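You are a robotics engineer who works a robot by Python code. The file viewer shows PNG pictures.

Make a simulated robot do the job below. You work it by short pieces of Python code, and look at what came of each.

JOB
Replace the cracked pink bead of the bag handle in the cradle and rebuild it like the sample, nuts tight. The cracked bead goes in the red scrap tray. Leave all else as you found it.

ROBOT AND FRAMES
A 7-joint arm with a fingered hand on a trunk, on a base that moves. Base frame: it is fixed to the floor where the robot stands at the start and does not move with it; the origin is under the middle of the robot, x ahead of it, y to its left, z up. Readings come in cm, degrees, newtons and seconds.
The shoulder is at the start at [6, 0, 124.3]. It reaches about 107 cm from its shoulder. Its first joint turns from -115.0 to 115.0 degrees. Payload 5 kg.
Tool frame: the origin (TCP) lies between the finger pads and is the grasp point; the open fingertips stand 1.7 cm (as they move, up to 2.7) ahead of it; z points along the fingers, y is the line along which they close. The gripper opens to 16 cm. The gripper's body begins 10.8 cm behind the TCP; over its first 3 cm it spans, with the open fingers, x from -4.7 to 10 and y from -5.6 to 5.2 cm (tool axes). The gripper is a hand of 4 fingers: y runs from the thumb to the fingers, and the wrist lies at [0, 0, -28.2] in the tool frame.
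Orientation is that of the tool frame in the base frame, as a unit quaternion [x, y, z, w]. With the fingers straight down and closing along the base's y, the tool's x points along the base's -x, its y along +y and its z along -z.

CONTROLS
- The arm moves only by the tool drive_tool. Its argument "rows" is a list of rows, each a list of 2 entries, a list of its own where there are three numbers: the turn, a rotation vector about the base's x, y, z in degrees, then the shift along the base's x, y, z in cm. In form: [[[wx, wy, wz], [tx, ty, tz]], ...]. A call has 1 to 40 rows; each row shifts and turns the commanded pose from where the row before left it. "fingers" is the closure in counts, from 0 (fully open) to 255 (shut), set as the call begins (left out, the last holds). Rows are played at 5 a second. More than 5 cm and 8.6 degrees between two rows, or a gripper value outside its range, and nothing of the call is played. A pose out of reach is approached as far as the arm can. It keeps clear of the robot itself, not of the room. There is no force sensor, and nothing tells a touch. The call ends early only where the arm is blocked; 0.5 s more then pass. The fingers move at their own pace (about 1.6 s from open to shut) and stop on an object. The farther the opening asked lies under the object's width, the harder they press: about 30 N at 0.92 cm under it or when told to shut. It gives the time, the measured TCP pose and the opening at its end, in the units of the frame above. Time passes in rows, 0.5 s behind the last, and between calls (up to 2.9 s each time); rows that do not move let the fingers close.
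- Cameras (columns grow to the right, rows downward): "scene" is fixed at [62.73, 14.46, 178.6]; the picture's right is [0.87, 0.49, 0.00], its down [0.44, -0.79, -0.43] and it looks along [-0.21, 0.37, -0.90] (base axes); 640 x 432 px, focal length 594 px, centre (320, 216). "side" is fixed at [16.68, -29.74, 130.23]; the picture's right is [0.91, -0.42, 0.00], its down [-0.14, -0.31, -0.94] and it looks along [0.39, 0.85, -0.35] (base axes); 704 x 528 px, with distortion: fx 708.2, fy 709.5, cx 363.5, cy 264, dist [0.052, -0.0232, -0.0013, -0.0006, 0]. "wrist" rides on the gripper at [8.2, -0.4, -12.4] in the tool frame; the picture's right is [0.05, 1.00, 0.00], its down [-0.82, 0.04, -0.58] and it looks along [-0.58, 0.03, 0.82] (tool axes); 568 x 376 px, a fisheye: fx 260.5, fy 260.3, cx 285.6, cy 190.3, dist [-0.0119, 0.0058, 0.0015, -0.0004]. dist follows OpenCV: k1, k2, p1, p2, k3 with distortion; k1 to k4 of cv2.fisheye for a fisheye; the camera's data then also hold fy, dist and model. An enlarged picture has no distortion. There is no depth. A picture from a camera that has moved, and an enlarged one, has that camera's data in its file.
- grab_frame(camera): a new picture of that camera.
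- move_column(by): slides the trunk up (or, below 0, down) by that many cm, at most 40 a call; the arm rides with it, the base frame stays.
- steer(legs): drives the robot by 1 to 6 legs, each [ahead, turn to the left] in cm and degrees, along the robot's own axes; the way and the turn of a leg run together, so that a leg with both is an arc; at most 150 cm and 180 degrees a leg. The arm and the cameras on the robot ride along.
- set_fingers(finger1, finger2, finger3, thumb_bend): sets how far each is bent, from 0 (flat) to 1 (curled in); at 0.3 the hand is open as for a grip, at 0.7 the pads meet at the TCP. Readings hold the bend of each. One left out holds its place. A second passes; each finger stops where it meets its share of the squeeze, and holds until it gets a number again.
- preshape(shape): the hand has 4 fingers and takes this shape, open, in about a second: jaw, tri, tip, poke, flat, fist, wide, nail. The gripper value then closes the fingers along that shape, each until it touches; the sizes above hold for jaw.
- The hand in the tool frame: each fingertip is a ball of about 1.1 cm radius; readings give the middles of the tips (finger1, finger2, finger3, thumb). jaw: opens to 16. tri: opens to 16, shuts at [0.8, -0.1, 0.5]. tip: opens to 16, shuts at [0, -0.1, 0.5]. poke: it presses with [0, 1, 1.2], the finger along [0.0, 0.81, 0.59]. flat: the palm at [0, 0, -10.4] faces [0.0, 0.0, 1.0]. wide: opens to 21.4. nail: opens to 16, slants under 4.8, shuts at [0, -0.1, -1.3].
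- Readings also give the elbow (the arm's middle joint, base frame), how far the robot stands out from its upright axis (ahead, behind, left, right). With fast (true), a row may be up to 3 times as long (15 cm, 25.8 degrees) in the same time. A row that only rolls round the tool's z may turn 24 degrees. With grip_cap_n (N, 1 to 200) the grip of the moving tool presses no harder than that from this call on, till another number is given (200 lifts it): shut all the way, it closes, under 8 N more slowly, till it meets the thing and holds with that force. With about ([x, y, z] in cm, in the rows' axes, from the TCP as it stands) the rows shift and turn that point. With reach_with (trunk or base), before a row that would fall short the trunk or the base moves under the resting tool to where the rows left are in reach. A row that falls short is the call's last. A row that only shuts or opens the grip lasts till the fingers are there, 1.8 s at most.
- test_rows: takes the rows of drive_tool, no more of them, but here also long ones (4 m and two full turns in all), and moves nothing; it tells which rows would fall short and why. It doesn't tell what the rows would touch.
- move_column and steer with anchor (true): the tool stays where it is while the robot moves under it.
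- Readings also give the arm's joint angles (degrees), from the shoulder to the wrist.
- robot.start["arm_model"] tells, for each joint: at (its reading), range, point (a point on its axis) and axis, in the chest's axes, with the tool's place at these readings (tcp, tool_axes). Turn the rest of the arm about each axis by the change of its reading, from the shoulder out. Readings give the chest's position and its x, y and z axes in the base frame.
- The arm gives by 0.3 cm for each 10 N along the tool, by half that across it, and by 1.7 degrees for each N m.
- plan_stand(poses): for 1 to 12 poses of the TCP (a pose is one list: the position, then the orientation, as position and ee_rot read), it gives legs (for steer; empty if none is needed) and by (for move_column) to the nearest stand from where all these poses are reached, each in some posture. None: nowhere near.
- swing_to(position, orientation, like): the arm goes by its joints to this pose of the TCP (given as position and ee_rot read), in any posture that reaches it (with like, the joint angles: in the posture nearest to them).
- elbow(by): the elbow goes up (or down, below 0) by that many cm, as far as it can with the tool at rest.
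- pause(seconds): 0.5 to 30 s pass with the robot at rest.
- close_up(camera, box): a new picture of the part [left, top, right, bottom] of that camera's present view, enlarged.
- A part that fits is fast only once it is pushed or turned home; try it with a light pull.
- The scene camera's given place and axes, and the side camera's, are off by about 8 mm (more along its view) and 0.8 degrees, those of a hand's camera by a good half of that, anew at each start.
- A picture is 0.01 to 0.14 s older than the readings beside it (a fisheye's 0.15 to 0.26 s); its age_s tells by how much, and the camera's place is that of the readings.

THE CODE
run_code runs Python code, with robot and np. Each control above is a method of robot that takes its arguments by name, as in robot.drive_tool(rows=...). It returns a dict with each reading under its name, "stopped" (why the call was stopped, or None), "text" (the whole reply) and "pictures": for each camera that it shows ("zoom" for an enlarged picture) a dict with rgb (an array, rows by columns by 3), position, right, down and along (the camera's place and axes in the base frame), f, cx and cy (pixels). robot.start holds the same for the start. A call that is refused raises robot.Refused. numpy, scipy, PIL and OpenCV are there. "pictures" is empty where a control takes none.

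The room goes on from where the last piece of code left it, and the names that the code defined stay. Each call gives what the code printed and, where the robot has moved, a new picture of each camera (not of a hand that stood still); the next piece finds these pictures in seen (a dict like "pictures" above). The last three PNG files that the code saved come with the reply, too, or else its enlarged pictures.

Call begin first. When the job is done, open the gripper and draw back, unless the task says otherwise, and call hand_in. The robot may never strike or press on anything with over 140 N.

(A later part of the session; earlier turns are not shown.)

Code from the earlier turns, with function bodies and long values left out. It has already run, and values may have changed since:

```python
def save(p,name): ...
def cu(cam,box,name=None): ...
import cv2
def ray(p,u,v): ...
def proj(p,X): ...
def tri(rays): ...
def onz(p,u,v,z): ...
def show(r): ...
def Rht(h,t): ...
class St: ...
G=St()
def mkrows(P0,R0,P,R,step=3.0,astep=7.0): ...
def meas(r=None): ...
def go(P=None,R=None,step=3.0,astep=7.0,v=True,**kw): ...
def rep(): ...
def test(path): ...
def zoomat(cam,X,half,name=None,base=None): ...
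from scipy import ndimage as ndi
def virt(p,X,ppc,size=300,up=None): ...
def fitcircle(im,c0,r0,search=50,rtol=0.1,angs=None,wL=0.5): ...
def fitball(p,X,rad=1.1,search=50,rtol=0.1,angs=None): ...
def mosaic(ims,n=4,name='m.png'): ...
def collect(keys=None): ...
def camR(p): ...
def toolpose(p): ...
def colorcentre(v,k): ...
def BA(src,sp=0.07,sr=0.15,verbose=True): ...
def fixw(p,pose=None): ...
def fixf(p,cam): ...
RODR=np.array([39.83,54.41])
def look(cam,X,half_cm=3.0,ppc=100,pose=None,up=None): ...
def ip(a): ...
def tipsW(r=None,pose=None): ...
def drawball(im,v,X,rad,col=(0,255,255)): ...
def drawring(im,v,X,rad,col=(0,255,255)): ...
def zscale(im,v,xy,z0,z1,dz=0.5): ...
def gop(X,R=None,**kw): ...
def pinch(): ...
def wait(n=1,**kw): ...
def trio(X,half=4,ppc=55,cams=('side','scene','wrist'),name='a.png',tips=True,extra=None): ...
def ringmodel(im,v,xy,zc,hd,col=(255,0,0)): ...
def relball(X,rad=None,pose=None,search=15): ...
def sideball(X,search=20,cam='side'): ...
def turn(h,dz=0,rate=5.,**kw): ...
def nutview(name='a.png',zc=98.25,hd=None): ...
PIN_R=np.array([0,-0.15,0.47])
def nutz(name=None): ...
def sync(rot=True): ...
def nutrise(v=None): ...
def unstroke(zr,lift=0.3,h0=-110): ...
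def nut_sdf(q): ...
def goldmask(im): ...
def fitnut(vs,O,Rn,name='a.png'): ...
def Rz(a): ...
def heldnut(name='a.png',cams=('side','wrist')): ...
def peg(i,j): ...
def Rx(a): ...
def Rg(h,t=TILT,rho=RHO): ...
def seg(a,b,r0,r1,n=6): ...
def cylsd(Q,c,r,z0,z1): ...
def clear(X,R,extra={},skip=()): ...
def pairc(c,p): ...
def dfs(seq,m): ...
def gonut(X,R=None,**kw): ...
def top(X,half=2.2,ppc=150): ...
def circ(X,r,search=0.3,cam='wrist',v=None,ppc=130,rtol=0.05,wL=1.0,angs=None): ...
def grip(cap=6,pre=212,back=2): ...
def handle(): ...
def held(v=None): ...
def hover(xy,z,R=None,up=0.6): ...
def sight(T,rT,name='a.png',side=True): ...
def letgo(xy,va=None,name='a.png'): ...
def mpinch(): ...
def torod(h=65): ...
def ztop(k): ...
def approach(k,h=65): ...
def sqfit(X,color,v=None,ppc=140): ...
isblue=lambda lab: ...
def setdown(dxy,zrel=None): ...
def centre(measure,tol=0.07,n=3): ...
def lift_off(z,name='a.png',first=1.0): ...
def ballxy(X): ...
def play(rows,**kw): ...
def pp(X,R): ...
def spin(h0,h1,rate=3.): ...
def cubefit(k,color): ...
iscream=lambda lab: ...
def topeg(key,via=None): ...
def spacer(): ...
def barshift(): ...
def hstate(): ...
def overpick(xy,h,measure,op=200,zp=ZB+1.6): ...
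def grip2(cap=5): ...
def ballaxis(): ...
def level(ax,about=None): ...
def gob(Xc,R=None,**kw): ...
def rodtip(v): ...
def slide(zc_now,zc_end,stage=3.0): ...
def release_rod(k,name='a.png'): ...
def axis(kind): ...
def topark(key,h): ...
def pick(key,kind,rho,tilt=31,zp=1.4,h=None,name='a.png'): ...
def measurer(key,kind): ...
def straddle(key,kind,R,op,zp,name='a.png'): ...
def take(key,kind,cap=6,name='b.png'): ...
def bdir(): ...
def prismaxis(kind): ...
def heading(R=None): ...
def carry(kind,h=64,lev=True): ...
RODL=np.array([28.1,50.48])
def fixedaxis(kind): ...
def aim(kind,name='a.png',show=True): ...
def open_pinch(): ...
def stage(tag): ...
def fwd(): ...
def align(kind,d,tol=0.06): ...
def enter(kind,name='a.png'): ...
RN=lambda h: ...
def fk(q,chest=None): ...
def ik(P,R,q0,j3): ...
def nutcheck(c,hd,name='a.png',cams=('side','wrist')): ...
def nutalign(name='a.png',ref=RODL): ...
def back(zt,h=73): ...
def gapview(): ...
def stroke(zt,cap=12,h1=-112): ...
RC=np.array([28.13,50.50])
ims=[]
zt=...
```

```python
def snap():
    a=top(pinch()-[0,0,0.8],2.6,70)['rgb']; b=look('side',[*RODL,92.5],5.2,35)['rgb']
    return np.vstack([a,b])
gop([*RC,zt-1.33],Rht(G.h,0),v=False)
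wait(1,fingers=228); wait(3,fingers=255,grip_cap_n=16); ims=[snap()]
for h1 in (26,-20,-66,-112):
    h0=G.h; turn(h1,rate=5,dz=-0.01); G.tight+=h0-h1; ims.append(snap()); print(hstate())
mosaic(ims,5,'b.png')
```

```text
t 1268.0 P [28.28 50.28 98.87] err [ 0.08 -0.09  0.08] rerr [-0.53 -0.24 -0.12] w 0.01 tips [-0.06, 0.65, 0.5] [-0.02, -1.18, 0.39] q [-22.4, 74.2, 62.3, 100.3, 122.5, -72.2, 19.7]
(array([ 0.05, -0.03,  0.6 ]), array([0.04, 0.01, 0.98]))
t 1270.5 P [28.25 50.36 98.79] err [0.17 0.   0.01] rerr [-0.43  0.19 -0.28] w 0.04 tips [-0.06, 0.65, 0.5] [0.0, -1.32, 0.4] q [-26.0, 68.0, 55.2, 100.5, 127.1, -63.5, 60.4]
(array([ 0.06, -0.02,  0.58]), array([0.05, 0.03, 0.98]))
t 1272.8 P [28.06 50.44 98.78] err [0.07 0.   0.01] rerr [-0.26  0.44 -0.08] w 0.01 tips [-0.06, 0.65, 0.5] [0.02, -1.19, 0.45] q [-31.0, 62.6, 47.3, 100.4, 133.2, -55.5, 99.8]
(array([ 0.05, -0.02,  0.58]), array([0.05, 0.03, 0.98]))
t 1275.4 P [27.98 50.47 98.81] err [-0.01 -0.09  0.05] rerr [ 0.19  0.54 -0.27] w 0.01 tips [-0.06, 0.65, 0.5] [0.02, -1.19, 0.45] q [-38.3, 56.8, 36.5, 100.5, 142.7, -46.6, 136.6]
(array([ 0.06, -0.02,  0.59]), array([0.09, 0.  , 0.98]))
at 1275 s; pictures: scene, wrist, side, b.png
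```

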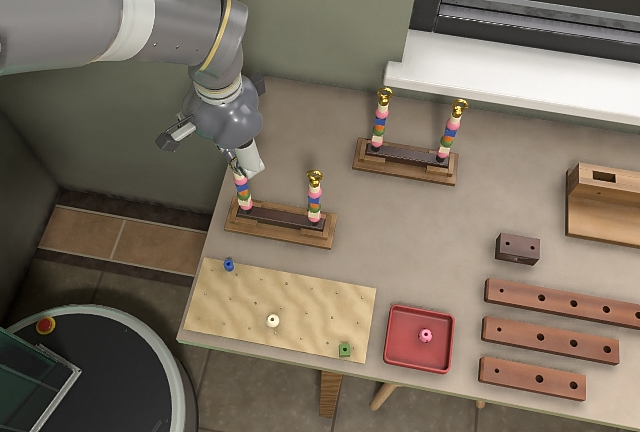

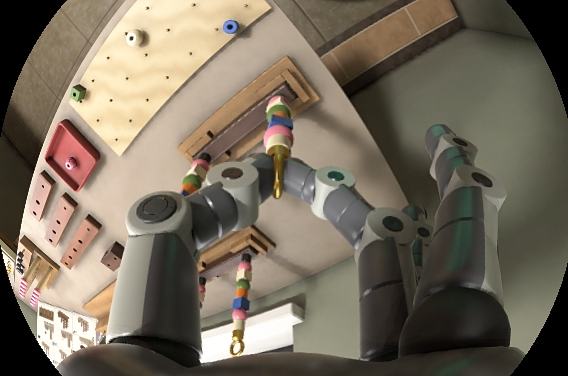

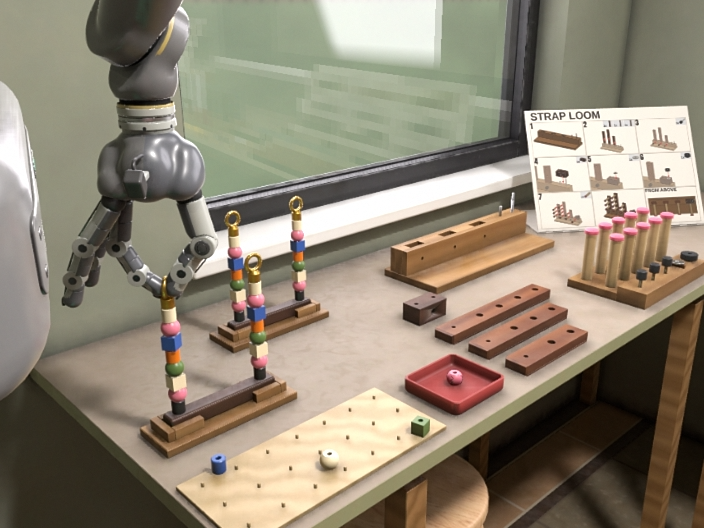

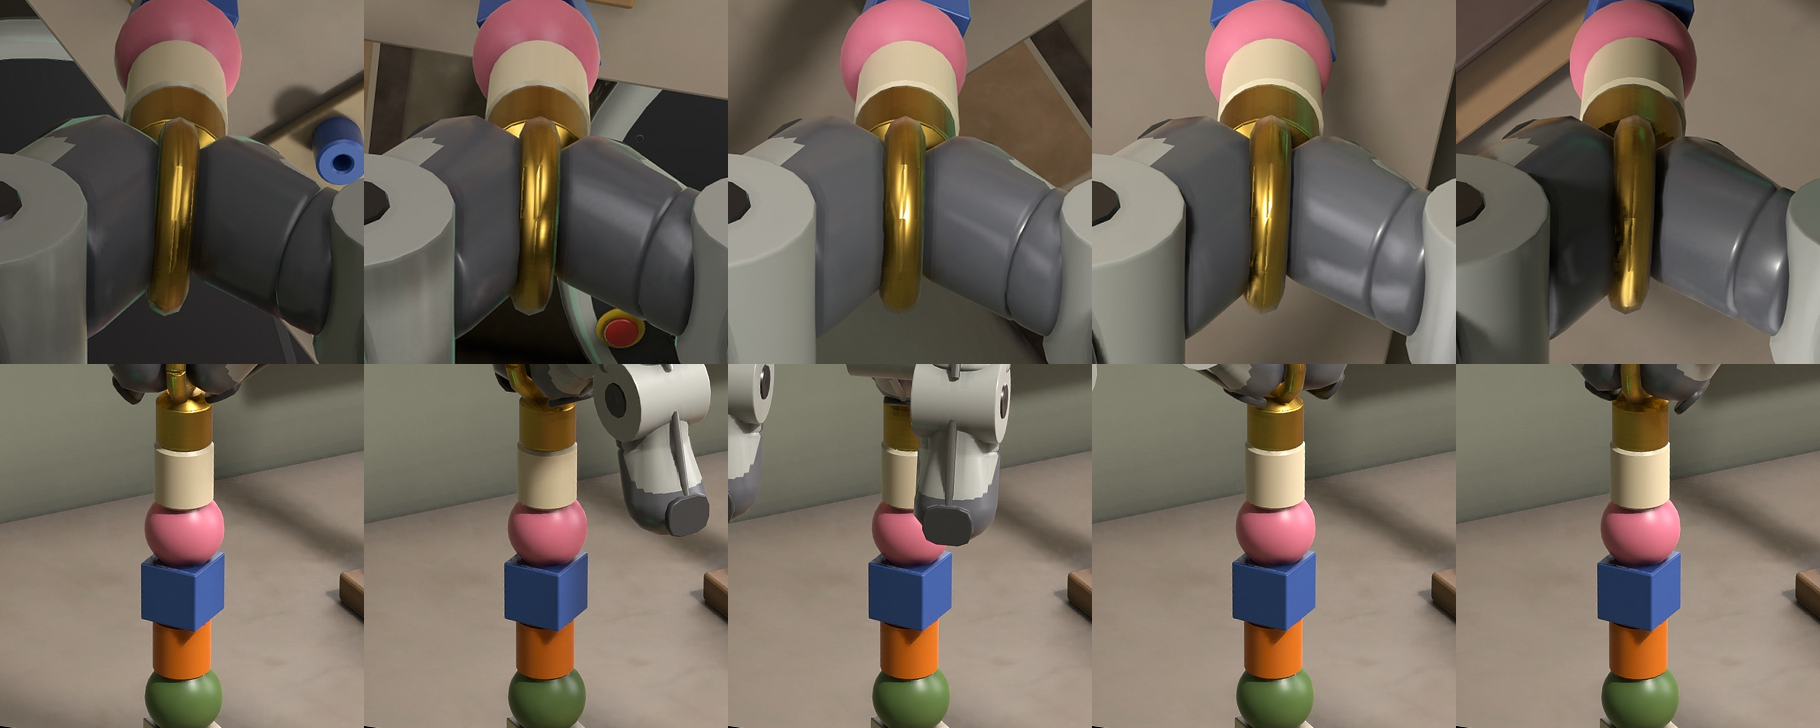

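```python
wait(2,fingers=185); zt=nutrise()[0]; print('turned',G.tight,'ring top',round(zt,3)); g=gapview(); back(zt,71)
gop([*RC,zt-1.35],Rht(G.h,0),v=False)
wait(1,fingers=228); wait(3,fingers=255,grip_cap_n=20); ims=[snap()]
for h1 in (41,11):
    h0=G.h; turn(h1,rate=4,dz=-0.007); G.tight+=h0-h1; ims.append(snap()); print(hstate())
mosaic(ims,3,'b.png'); mosaic([g],1,'a.png')
```

```text
turned 1097 ring top 99.607
t 1282.0 P [28.29 50.49 98.62] err [ 0.02  0.04 -0.14] rerr [ 0.01 -0.41  0.2 ] w 4.45 tips [0.01, 3.3, 0.61] [0.08, -3.51, 0.42] q [-19.1, 80.7, 68.8, 100.5, 118.4, -80.2, -21.5]
t 1289.2 P [28.46 50.36 98.76] err [ 0.23 -0.03  0.04] rerr [-0.42 -0.52 -0.04] w 0.01 tips [0.0, 0.78, 0.47] [-0.02, -1.03, 0.44] q [-20.8, 77.1, 65.1, 100.4, 120.3, -75.8, 6.6]
(array([ 0.09, -0.03,  0.59]), array([0.06, 0.03, 0.97]))
t 1291.4 P [28.24 50.38 98.82] err [0.08 0.03 0.11] rerr [-0.55 -0.28 -0.09] w 0.01 tips [0.0, 0.78, 0.47] [-0.02, -1.03, 0.44] q [-23.4, 72.8, 60.5, 100.2, 123.4, -70.1, 33.5]
(array([ 0.05, -0.02,  0.58]), array([0.04, 0.01, 0.98]))
at 1291 s; pictures: scene, wrist, side, b.png, a.png
```

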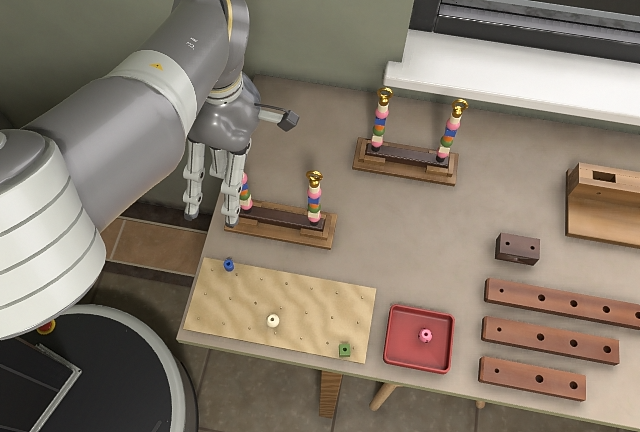

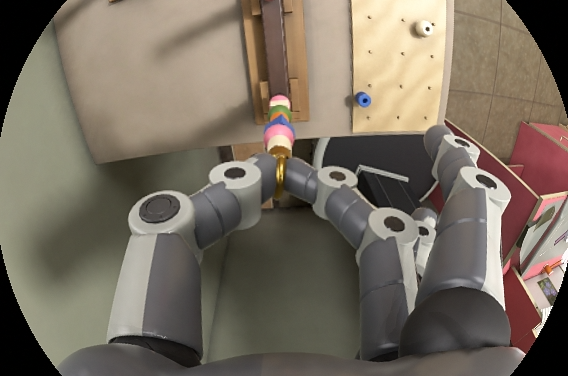

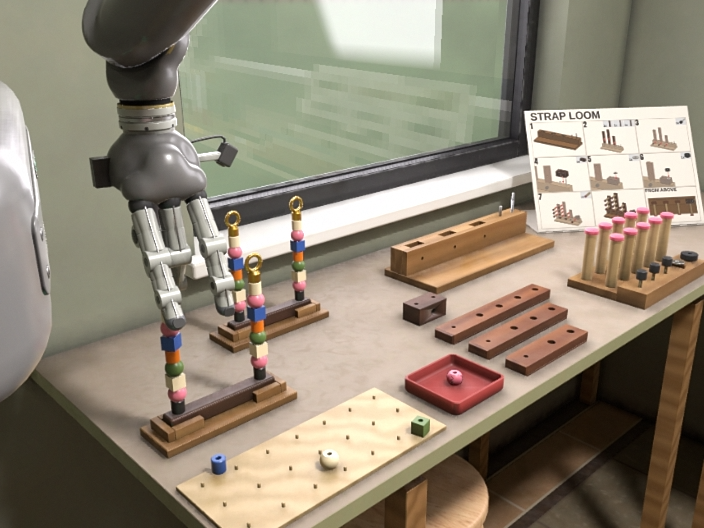

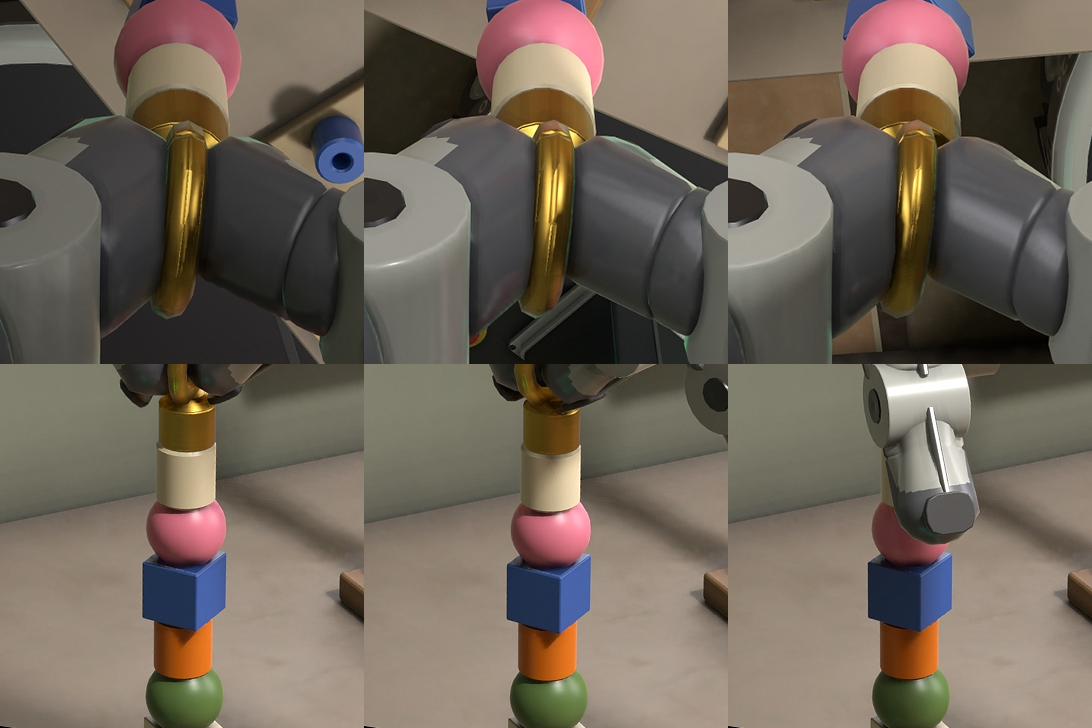

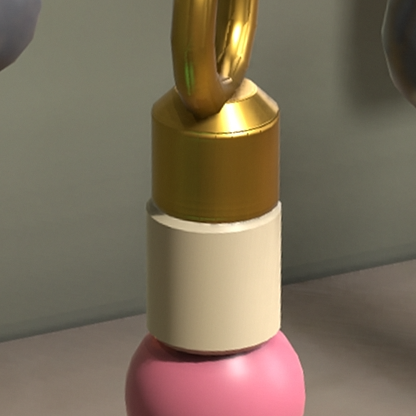

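```python
def ringangle(im=None):
    im=top(pinch()-[0,0,0.8],2.6,70)['rgb'] if im is None else im[:364]
    hsv=cv2.cvtColor(im,cv2.COLOR_RGB2HSV); m=(hsv[...,1]>110)&(hsv[...,0]>8)&(hsv[...,0]<45)&(hsv[...,2]>25)
    m=ndi.binary_opening(ndi.binary_closing(m,iterations=3),iterations=2); ys=[];xs=[]
    for y in range(155,295):
        x=np.where(m[y,110:260])[0]
        if len(x)>12: ys.append(y); xs.append((x.min()+x.max())/2+110)
    return round(float(np.degrees(np.arctan(np.polyfit(ys,xs,1)[0]))),1)
print([ringangle(i) for i in ims]); a0=ringangle(ims[-1]); ims=[]
for h1 in (-19,-49,-79,-112):
    h0=G.h; turn(h1,rate=4,dz=-0.007); G.tight+=h0-h1; ims.append(snap()); a=ringangle(ims[-1]); print('ring angle',a,hstate())
    if a-a0>8: break
mosaic(ims,len(ims),'b.png')
```

```text
[-5.3, -4.1, -3.5]
t 1293.4 P [28.06 50.37 98.95] err [-0.02  0.01  0.24] rerr [-0.21  0.15  0.11] w 0.01 tips [0.0, 0.78, 0.47] [-0.02, -1.1, 0.36] q [-25.8, 68.6, 55.7, 100.5, 126.6, -64.0, 59.5]
ring angle -4.2 (array([0.02, 0.05, 0.59]), array([0.01, 0.03, 0.98]))
t 1295.4 P [28.02 50.32 98.93] err [ 0.   -0.08  0.23] rerr [-0.58  0.39  0.07] w 0.01 tips [0.0, 0.78, 0.47] [-0.05, -0.99, 0.3] q [-29.1, 64.5, 50.2, 100.3, 131.3, -58.7, 84.9]
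ring angle -3.7 (array([0.03, 0.01, 0.6 ]), array([0.03, 0.01, 0.98]))
t 1297.5 P [28.   50.37 98.76] err [ 0.02 -0.1   0.07] rerr [-0.05  0.48  0.12] w 0.01 tips [0.0, 0.78, 0.47] [-0.05, -0.99, 0.3] q [-32.9, 60.9, 44.2, 100.4, 135.5, -52.7, 110.2]
ring angle -4.6 (array([0.04, 0.01, 0.62]), array([0.03, 0.01, 0.98]))
t 1299.7 P [27.97 50.56 98.72] err [-0.02  0.    0.04] rerr [-0.    0.41 -0.17] w 0.01 tips [0.0, 0.78, 0.47] [-0.05, -0.99, 0.3] q [-38.2, 57.1, 36.8, 100.4, 142.3, -47.1, 136.9]
ring angle -2.1 (array([ 0.04, -0.01,  0.63]), array([0.04, 0.01, 0.98]))
at 1300 s; pictures: scene, wrist, side, b.png
```

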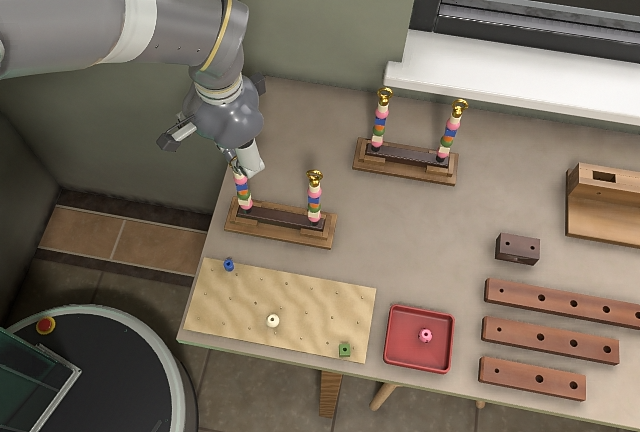

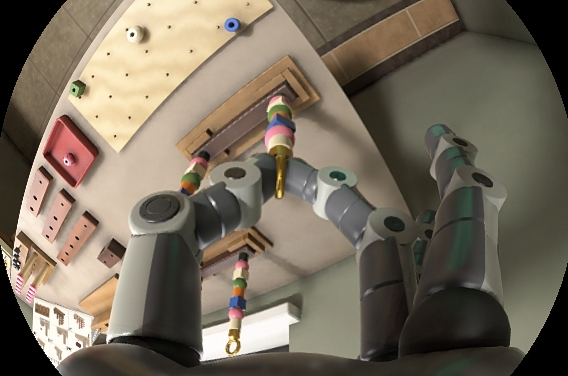

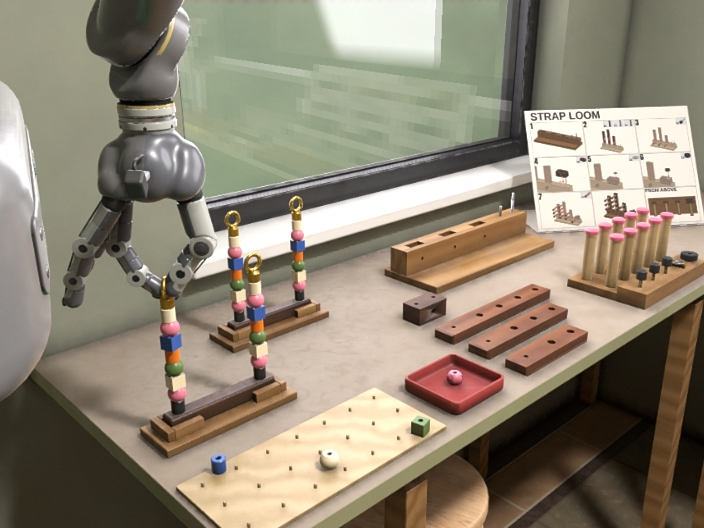

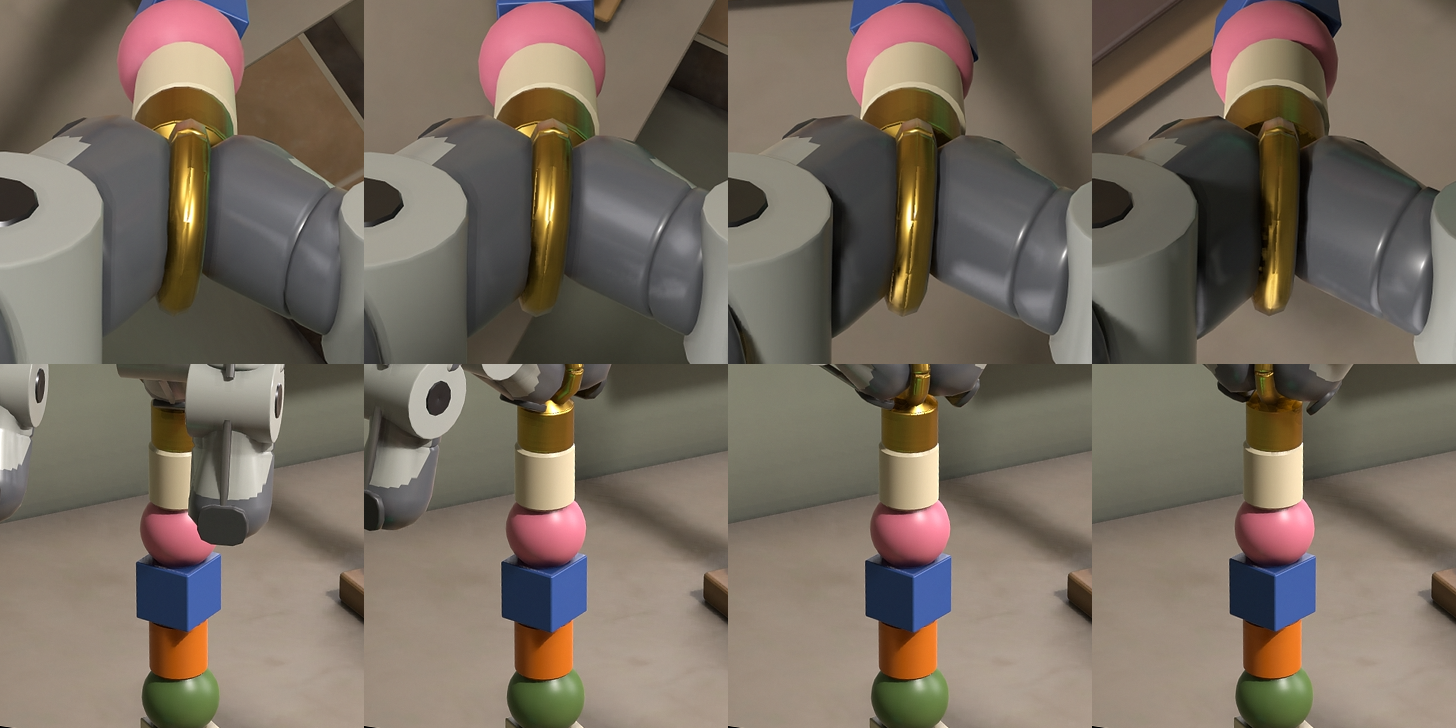

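```python
wait(2,fingers=185); zt=nutrise()[0]; print('turned',G.tight,'ring top',round(zt,3)); back(zt,72)
nutcheck(np.r_[RC,zt-1.3],72)
gop([*RC,zt-1.35],Rht(G.h,0),v=False)
wait(1,fingers=228); wait(3,fingers=255,grip_cap_n=20); ims=[snap()]; a0=ringangle(ims[-1]); print(a0)
for h1 in (52,32,12,-8):
    h0=G.h; turn(h1,rate=4,dz=-0.005); G.tight+=h0-h1; ims.append(snap()); a=ringangle(ims[-1]); print('ring angle',a,hstate())
    if a-a0>8: break
mosaic(ims,len(ims),'b.png')
```

```text
turned 1280 ring top 99.588
t 1306.2 P [28.4  50.28 98.84] err [ 0.13 -0.17  0.16] rerr [-0.16  0.03  0.18] w 4.34 tips [-0.01, 3.23, 0.63] [0.05, -3.53, 0.41] q [-18.7, 81.8, 69.3, 100.4, 117.9, -80.8, -22.4]
-3.7
t 1313.3 P [28.23 50.39 98.63] err [-0.02 -0.02 -0.07] rerr [-0.06 -0.41  0.21] w 0.0 tips [-0.09, 0.8, 0.68] [0.03, -1.09, 0.39] q [-20.4, 79.2, 66.4, 100.2, 118.7, -77.2, -3.6]
ring angle -2.5 (array([ 0.03, -0.04,  0.61]), array([0.01, 0.01, 0.98]))
t 1314.8 P [28.15 50.3  98.75] err [-0.06 -0.07  0.05] rerr [-0.38 -0.35 -0.06] w 0.0 tips [-0.09, 0.8, 0.68] [0.03, -1.09, 0.39] q [-21.9, 76.0, 63.3, 100.3, 120.7, -73.5, 14.9]
ring angle -2.2 (array([-0.01, -0.01,  0.6 ]), array([-0.03,  0.  ,  0.98]))
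t 1316.2 P [28.22 50.32 98.65] err [ 0.06 -0.03 -0.04] rerr [-0.42 -0.39 -0.29] w 0.0 tips [-0.09, 0.8, 0.68] [0.03, -1.09, 0.39] q [-23.4, 73.3, 60.3, 100.3, 122.4, -69.8, 33.0]
ring angle 2.4 (array([-0.02, -0.04,  0.61]), array([-0.04,  0.  ,  0.98]))
t 1317.5 P [28.07 50.3  98.65] err [-0.04 -0.05 -0.04] rerr [-0.47 -0.2   0.32] w 0.0 tips [-0.09, 0.8, 0.68] [0.03, -1.09, 0.39] q [-25.1, 70.9, 57.3, 100.0, 124.6, -66.3, 50.2]
ring angle 4.6 (array([-0.03, -0.03,  0.63]), array([-0.04,  0.  ,  0.98]))
at 1317 s; pictures: scene, wrist, side, a.png, b.png
```

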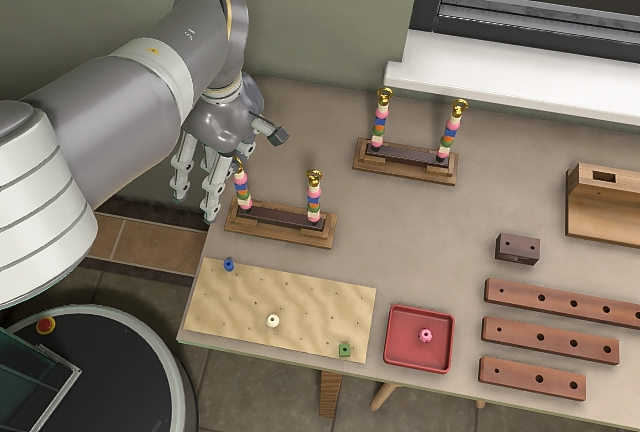

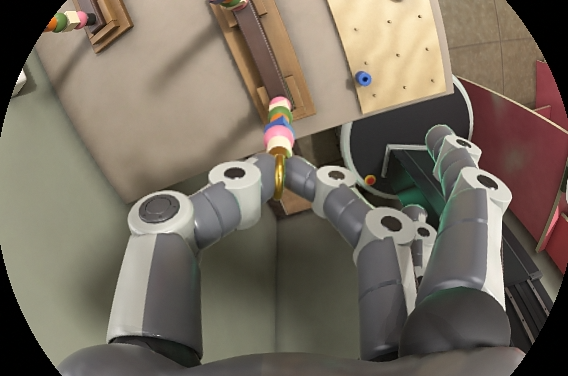

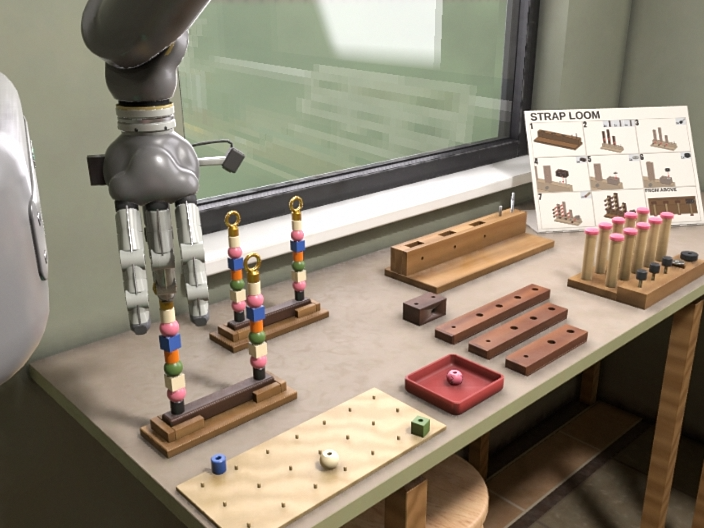

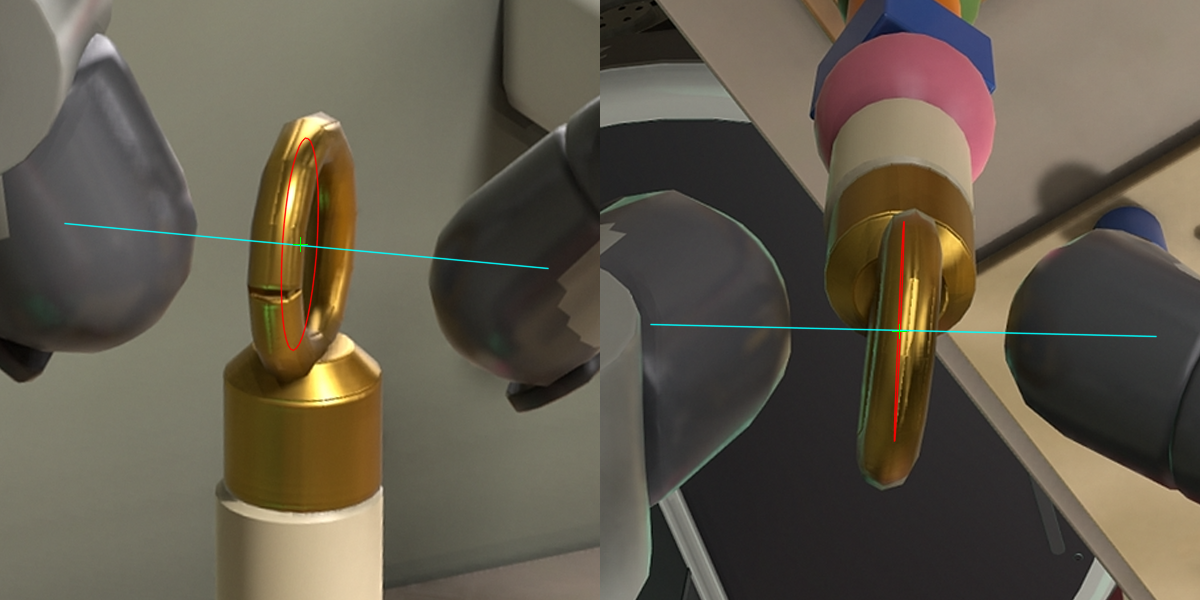

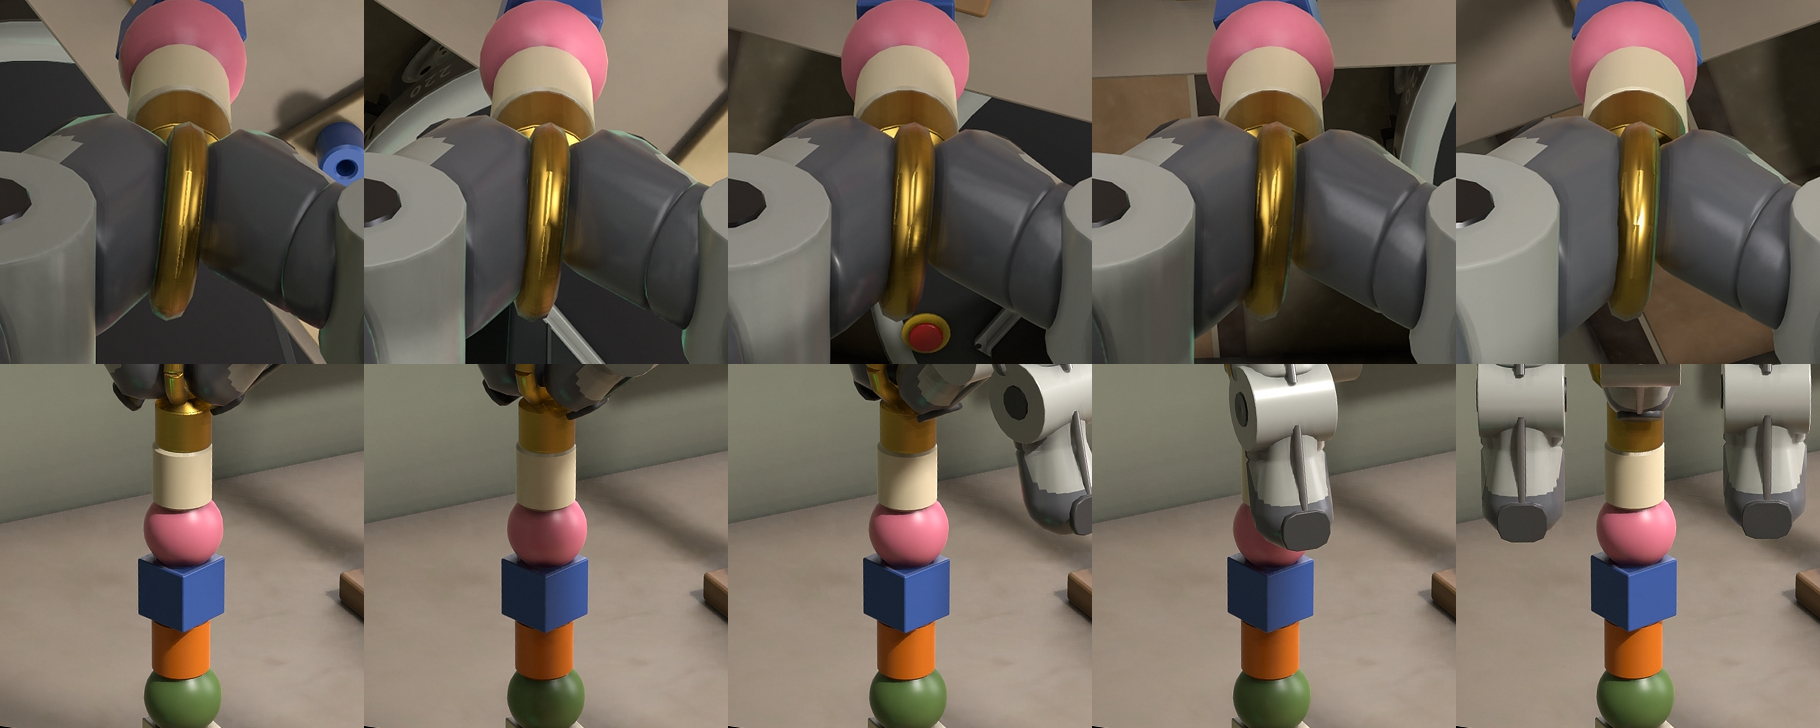

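```python
def ringends(im):
    im=im[:364]; hsv=cv2.cvtColor(im,cv2.COLOR_RGB2HSV); m=(hsv[...,1]>150)&(hsv[...,0]>8)&(hsv[...,0]<45)&(hsv[...,2]>25)
    m=ndi.binary_opening(ndi.binary_closing(m,iterations=3),iterations=3); out=[]
    for y0 in (165,290):
        x=np.where(m[y0-8:y0+8,130:240].mean(0)>0.5)[0]; out.append((x.min()+x.max())/2+130 if len(x) else np.nan)
    return round(float(np.degrees(np.arctan((out[1]-out[0])/125))),1)
print([ringends(i) for i in ims]); a0=ringends(ims[0]); ims=[]
for h1 in (-28,-48,-68,-88,-108):
    h0=G.h; turn(h1,rate=4,dz=-0.005); G.tight+=h0-h1; ims.append(snap()); a=ringends(ims[-1]); print('total',G.tight,'ring angle',a,hstate())
    if a-a0>10: break
mosaic(ims,len(ims),'b.png')
```

```text
[-7.3, -5.3, -4.8, -4.1, -3.9]
t 1319.1 P [27.98 50.26 98.58] err [-0.08 -0.11 -0.1 ] rerr [-0.56  0.14 -0.02] w 0.0 tips [-0.09, 0.8, 0.68] [-0.03, -1.03, 0.43] q [-27.0, 68.4, 54.0, 99.9, 127.0, -62.6, 67.9]
total 1380 ring angle -2.5 (array([-0.03, -0.03,  0.62]), array([-0.04,  0.  ,  0.98]))
t 1320.3 P [27.94 50.41 98.59] err [-0.08  0.01 -0.09] rerr [-0.52  0.23  0.2 ] w 0.0 tips [-0.09, 0.8, 0.68] [0.02, -1.08, 0.47] q [-29.2, 65.8, 50.6, 99.9, 129.7, -59.1, 85.0]
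total 1400 ring angle 2.5 (array([-0.03, -0.03,  0.63]), array([-0.04,  0.  ,  0.98]))
t 1321.6 P [27.94 50.44 98.64] err [-0.05 -0.   -0.03] rerr [-0.38  0.26  0.11] w 0.0 tips [0.1, 0.85, 0.68] [0.02, -1.08, 0.47] q [-31.9, 63.1, 46.4, 99.8, 133.2, -55.0, 101.5]
total 1420 ring angle 10.9 (array([-0.01, -0.04,  0.6 ]), array([-0.03,  0.  ,  0.98]))
at 1322 s; pictures: scene, wrist, side, b.png
```

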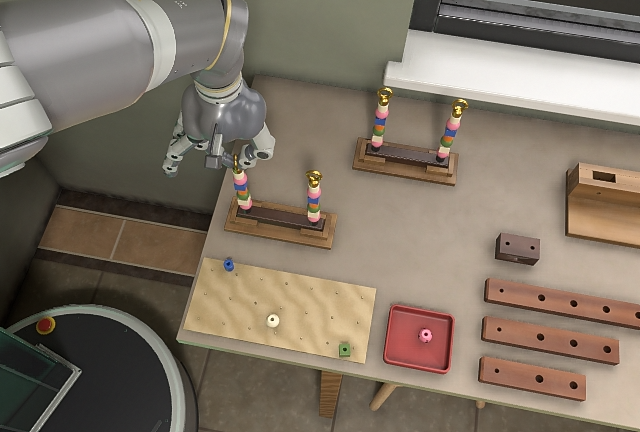

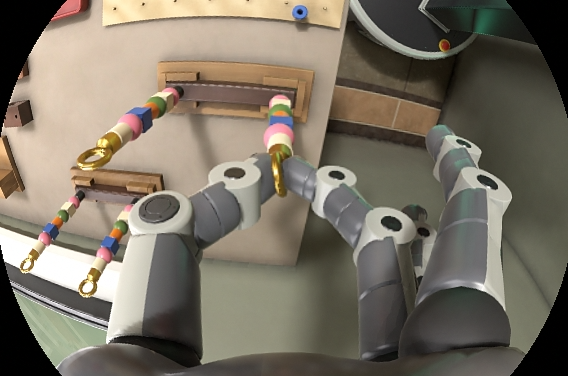

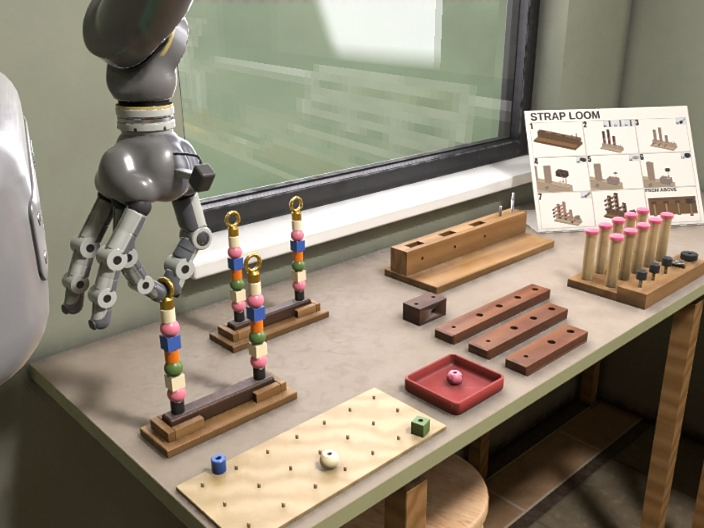

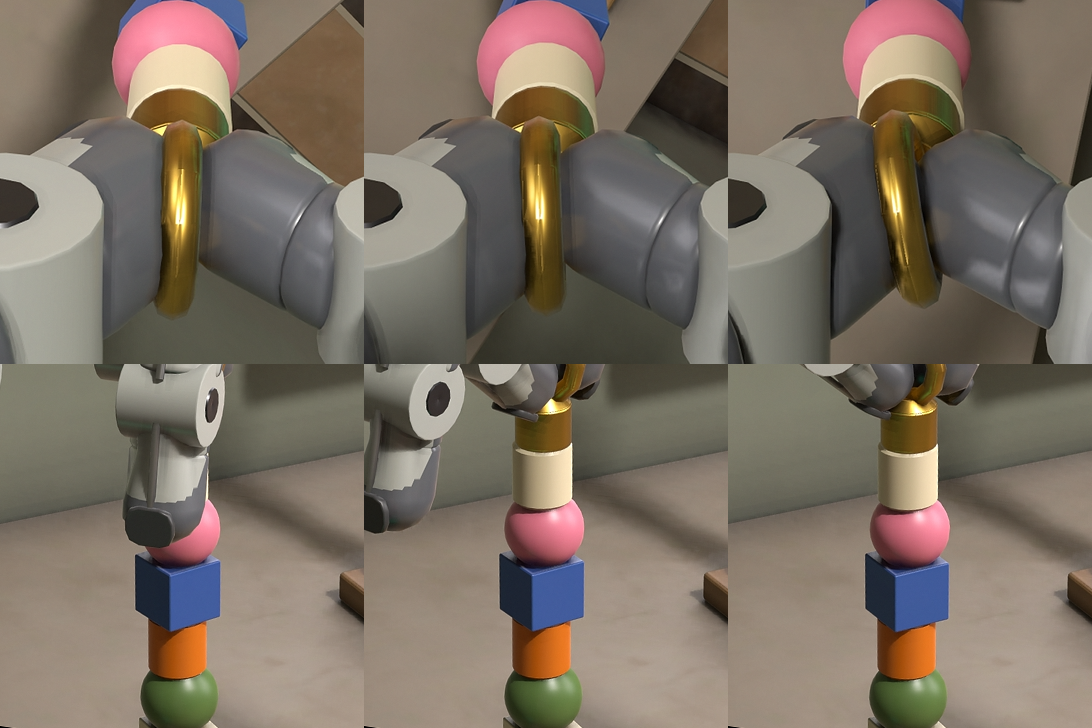

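```python
ims=[ims[-1]]; print('ring heading',G.h+(ringends(ims[-1])+4)/0.84)
for h1 in (-75,-82):
    h0=G.h; turn(h1,rate=2.5); G.tight+=h0-h1; wait(2); ims.append(snap()); a=ringends(ims[-1]); print('ring angle',a,'ring heading',round(G.h+(a+4)/0.84,1),hstate())
    if a>24: break
mosaic(ims,len(ims),'b.png')
```

```text
ring heading -50.26190476190476
t 1322.7 P [27.97 50.48 98.64] err [-0.02  0.02 -0.03] rerr [-0.55  0.42  0.37] w 0.0 tips [0.1, 0.85, 0.68] [0.02, -1.08, 0.47] q [-32.4, 62.8, 45.7, 99.6, 133.9, -54.7, 107.8]
ring angle 12.2 ring heading -55.7 (array([ 0.01, -0.04,  0.58]), array([-0.01,  0.  ,  0.98]))
t 1324.1 P [28.1  50.54 98.6 ] err [ 0.12  0.06 -0.07] rerr [-0.26  0.23  0.19] w 0.0 tips [-0.03, 0.8, 0.71] [0.02, -1.08, 0.47] q [-33.5, 61.8, 44.0, 99.7, 134.9, -53.1, 113.8]
ring angle 14.4 ring heading -60.1 (array([ 0.02, -0.03,  0.59]), array([0.  , 0.  , 0.98]))
at 1325 s; pictures: scene, wrist, side, b.png
```

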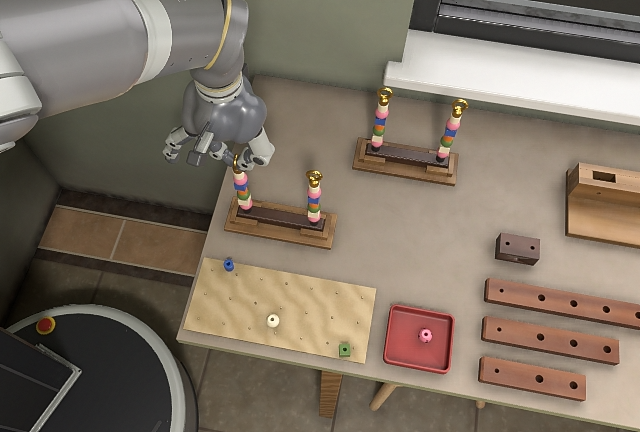

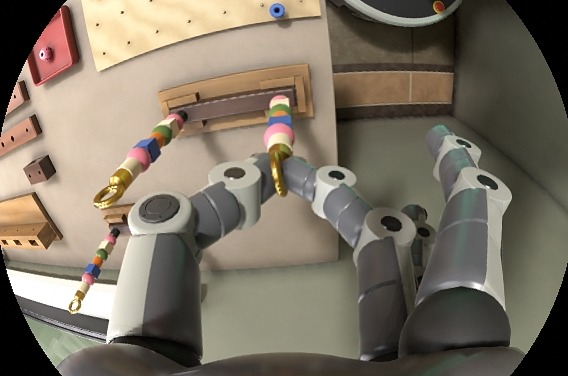

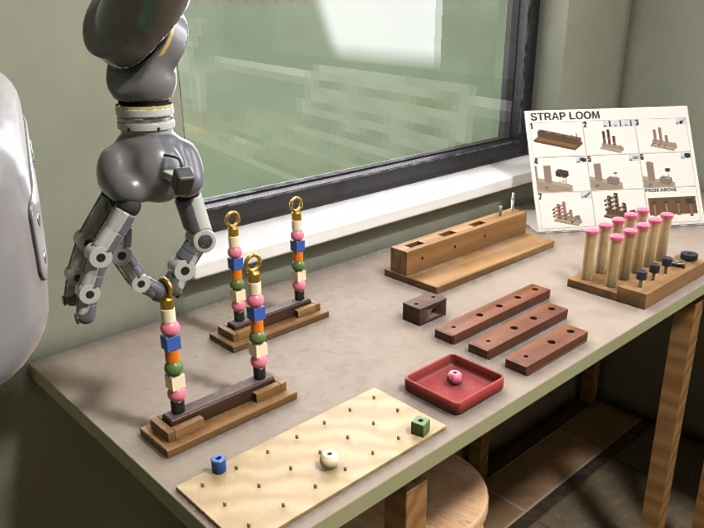

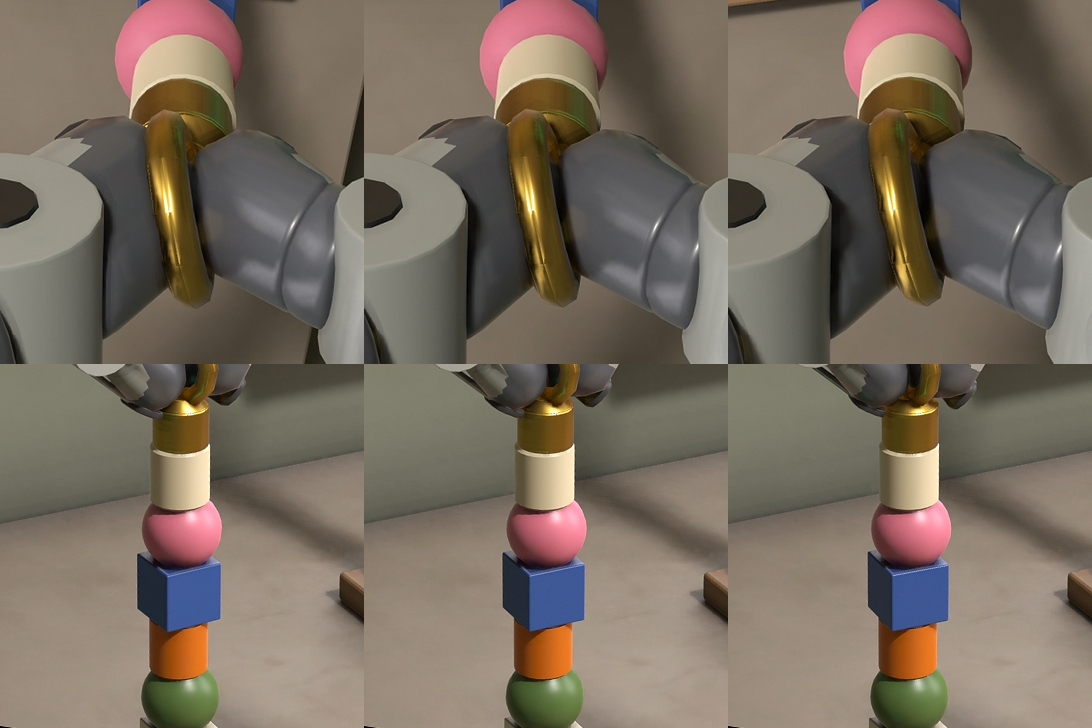

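```python
turn(-66,rate=4); wait(1); a=ringends(snap()); print('ring heading',G.h+(a+4)/0.84)
wait(2,fingers=185); gop([*RC,103],step=1.0,v=False); wait(1)
turn(-20,rate=7)
def nutfit(xy,hd,name='a.png'):
    c=np.r_[xy,97.5]; vs=[look(cam,c,3.0,100,pose=(G.P,G.R)) for cam in ('side','wrist','scene')]
    o,Rn,q=fitnut(vs[:2],np.r_[xy,95.66],Rz(hd),name)
    print('nut bottom',o,'axis',Rn[:,2],'ring heading',np.degrees(np.arctan2(Rn[1,0],Rn[0,0])).round(1),round(q,2)); return o,Rn
nutfit(RC,-60); print(hstate())
```

```text
t 1325.7 P [27.89 50.51 98.63] err [-0.1   0.07 -0.04] rerr [-0.29  0.6  -0.33] w 0.0 tips [-0.03, 0.8, 0.71] [-0.05, -1.05, 0.4] q [-31.3, 63.5, 47.1, 99.8, 132.7, -55.5, 100.4]
ring heading -59.92857142857143
t 1331.2 P [ 28.08  50.68 103.41] err [ 0.    0.32 -0.06] rerr [-0.38 -0.17  0.08] w 4.37 tips [0.01, 3.31, 0.73] [-0.01, -3.55, 0.48] q [-24.1, 64.3, 59.4, 101.7, 131.8, -68.0, 60.4]
nut bottom [28.2  50.29 95.65] axis [-0.01  0.04  1.  ] ring heading -61.9 0.52
(array([0.01, 0.  , 0.6 ]), array([ 0.07, -0.01,  0.98]))
at 1331 s; pictures: scene, wrist, side, a.png
```

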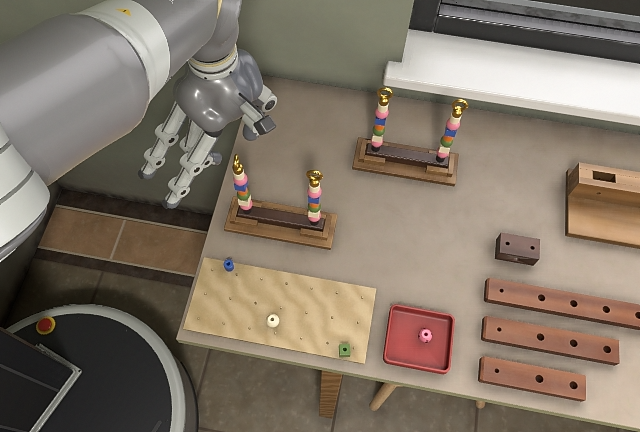

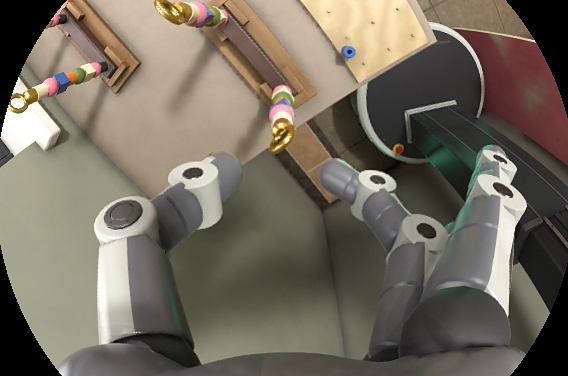

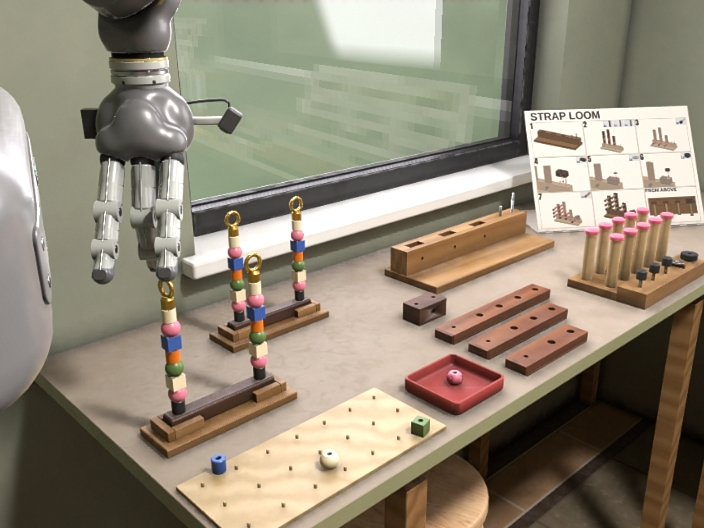

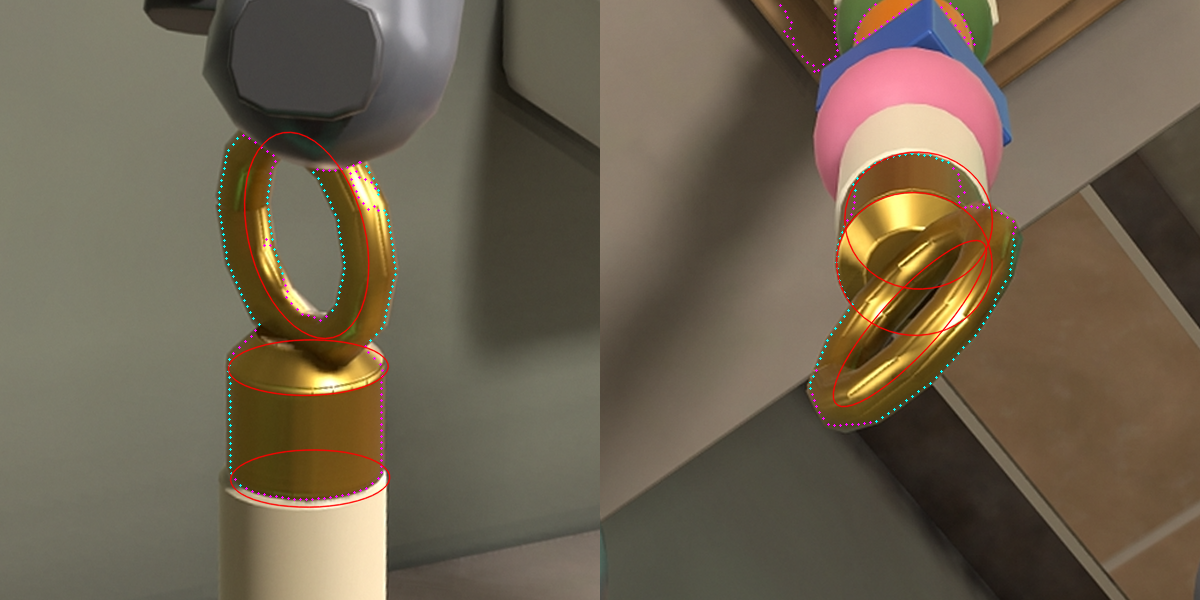

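```python
sync(); gop([*RC,104],Rht(0,0),v=False); gop([*RODR,104],Rht(18.6,0),step=2,v=False); G.h=18.6
gop([*RODR,102.5],step=0.7,v=False); wait(1,fingers=205); rep(); print(sync(),G.r['elbow'])
oR,RnR=nutfit(RODR,18.6)
```

```text
t 1336.3 P [ 39.89  54.36 102.85] err [ 0.01  0.09 -0.12] rerr [-0.11 -0.02  0.04] w 3.03 tips [-0.05, 2.34, 0.56] [-0.02, -2.83, 0.3] q [-20.8, 77.0, 66.9, 81.5, 131.1, -82.9, 11.8]
(array([ 0.01,  0.05, -0.08]), array([-0.12, -0.01,  0.04])) [40.35, 17.02, 143.6]
nut bottom [40.19 54.72 95.89] axis [-0.55 -0.33  0.77] ring heading -30.1 0.12
at 1336 s; pictures: scene, wrist, side, a.png
```

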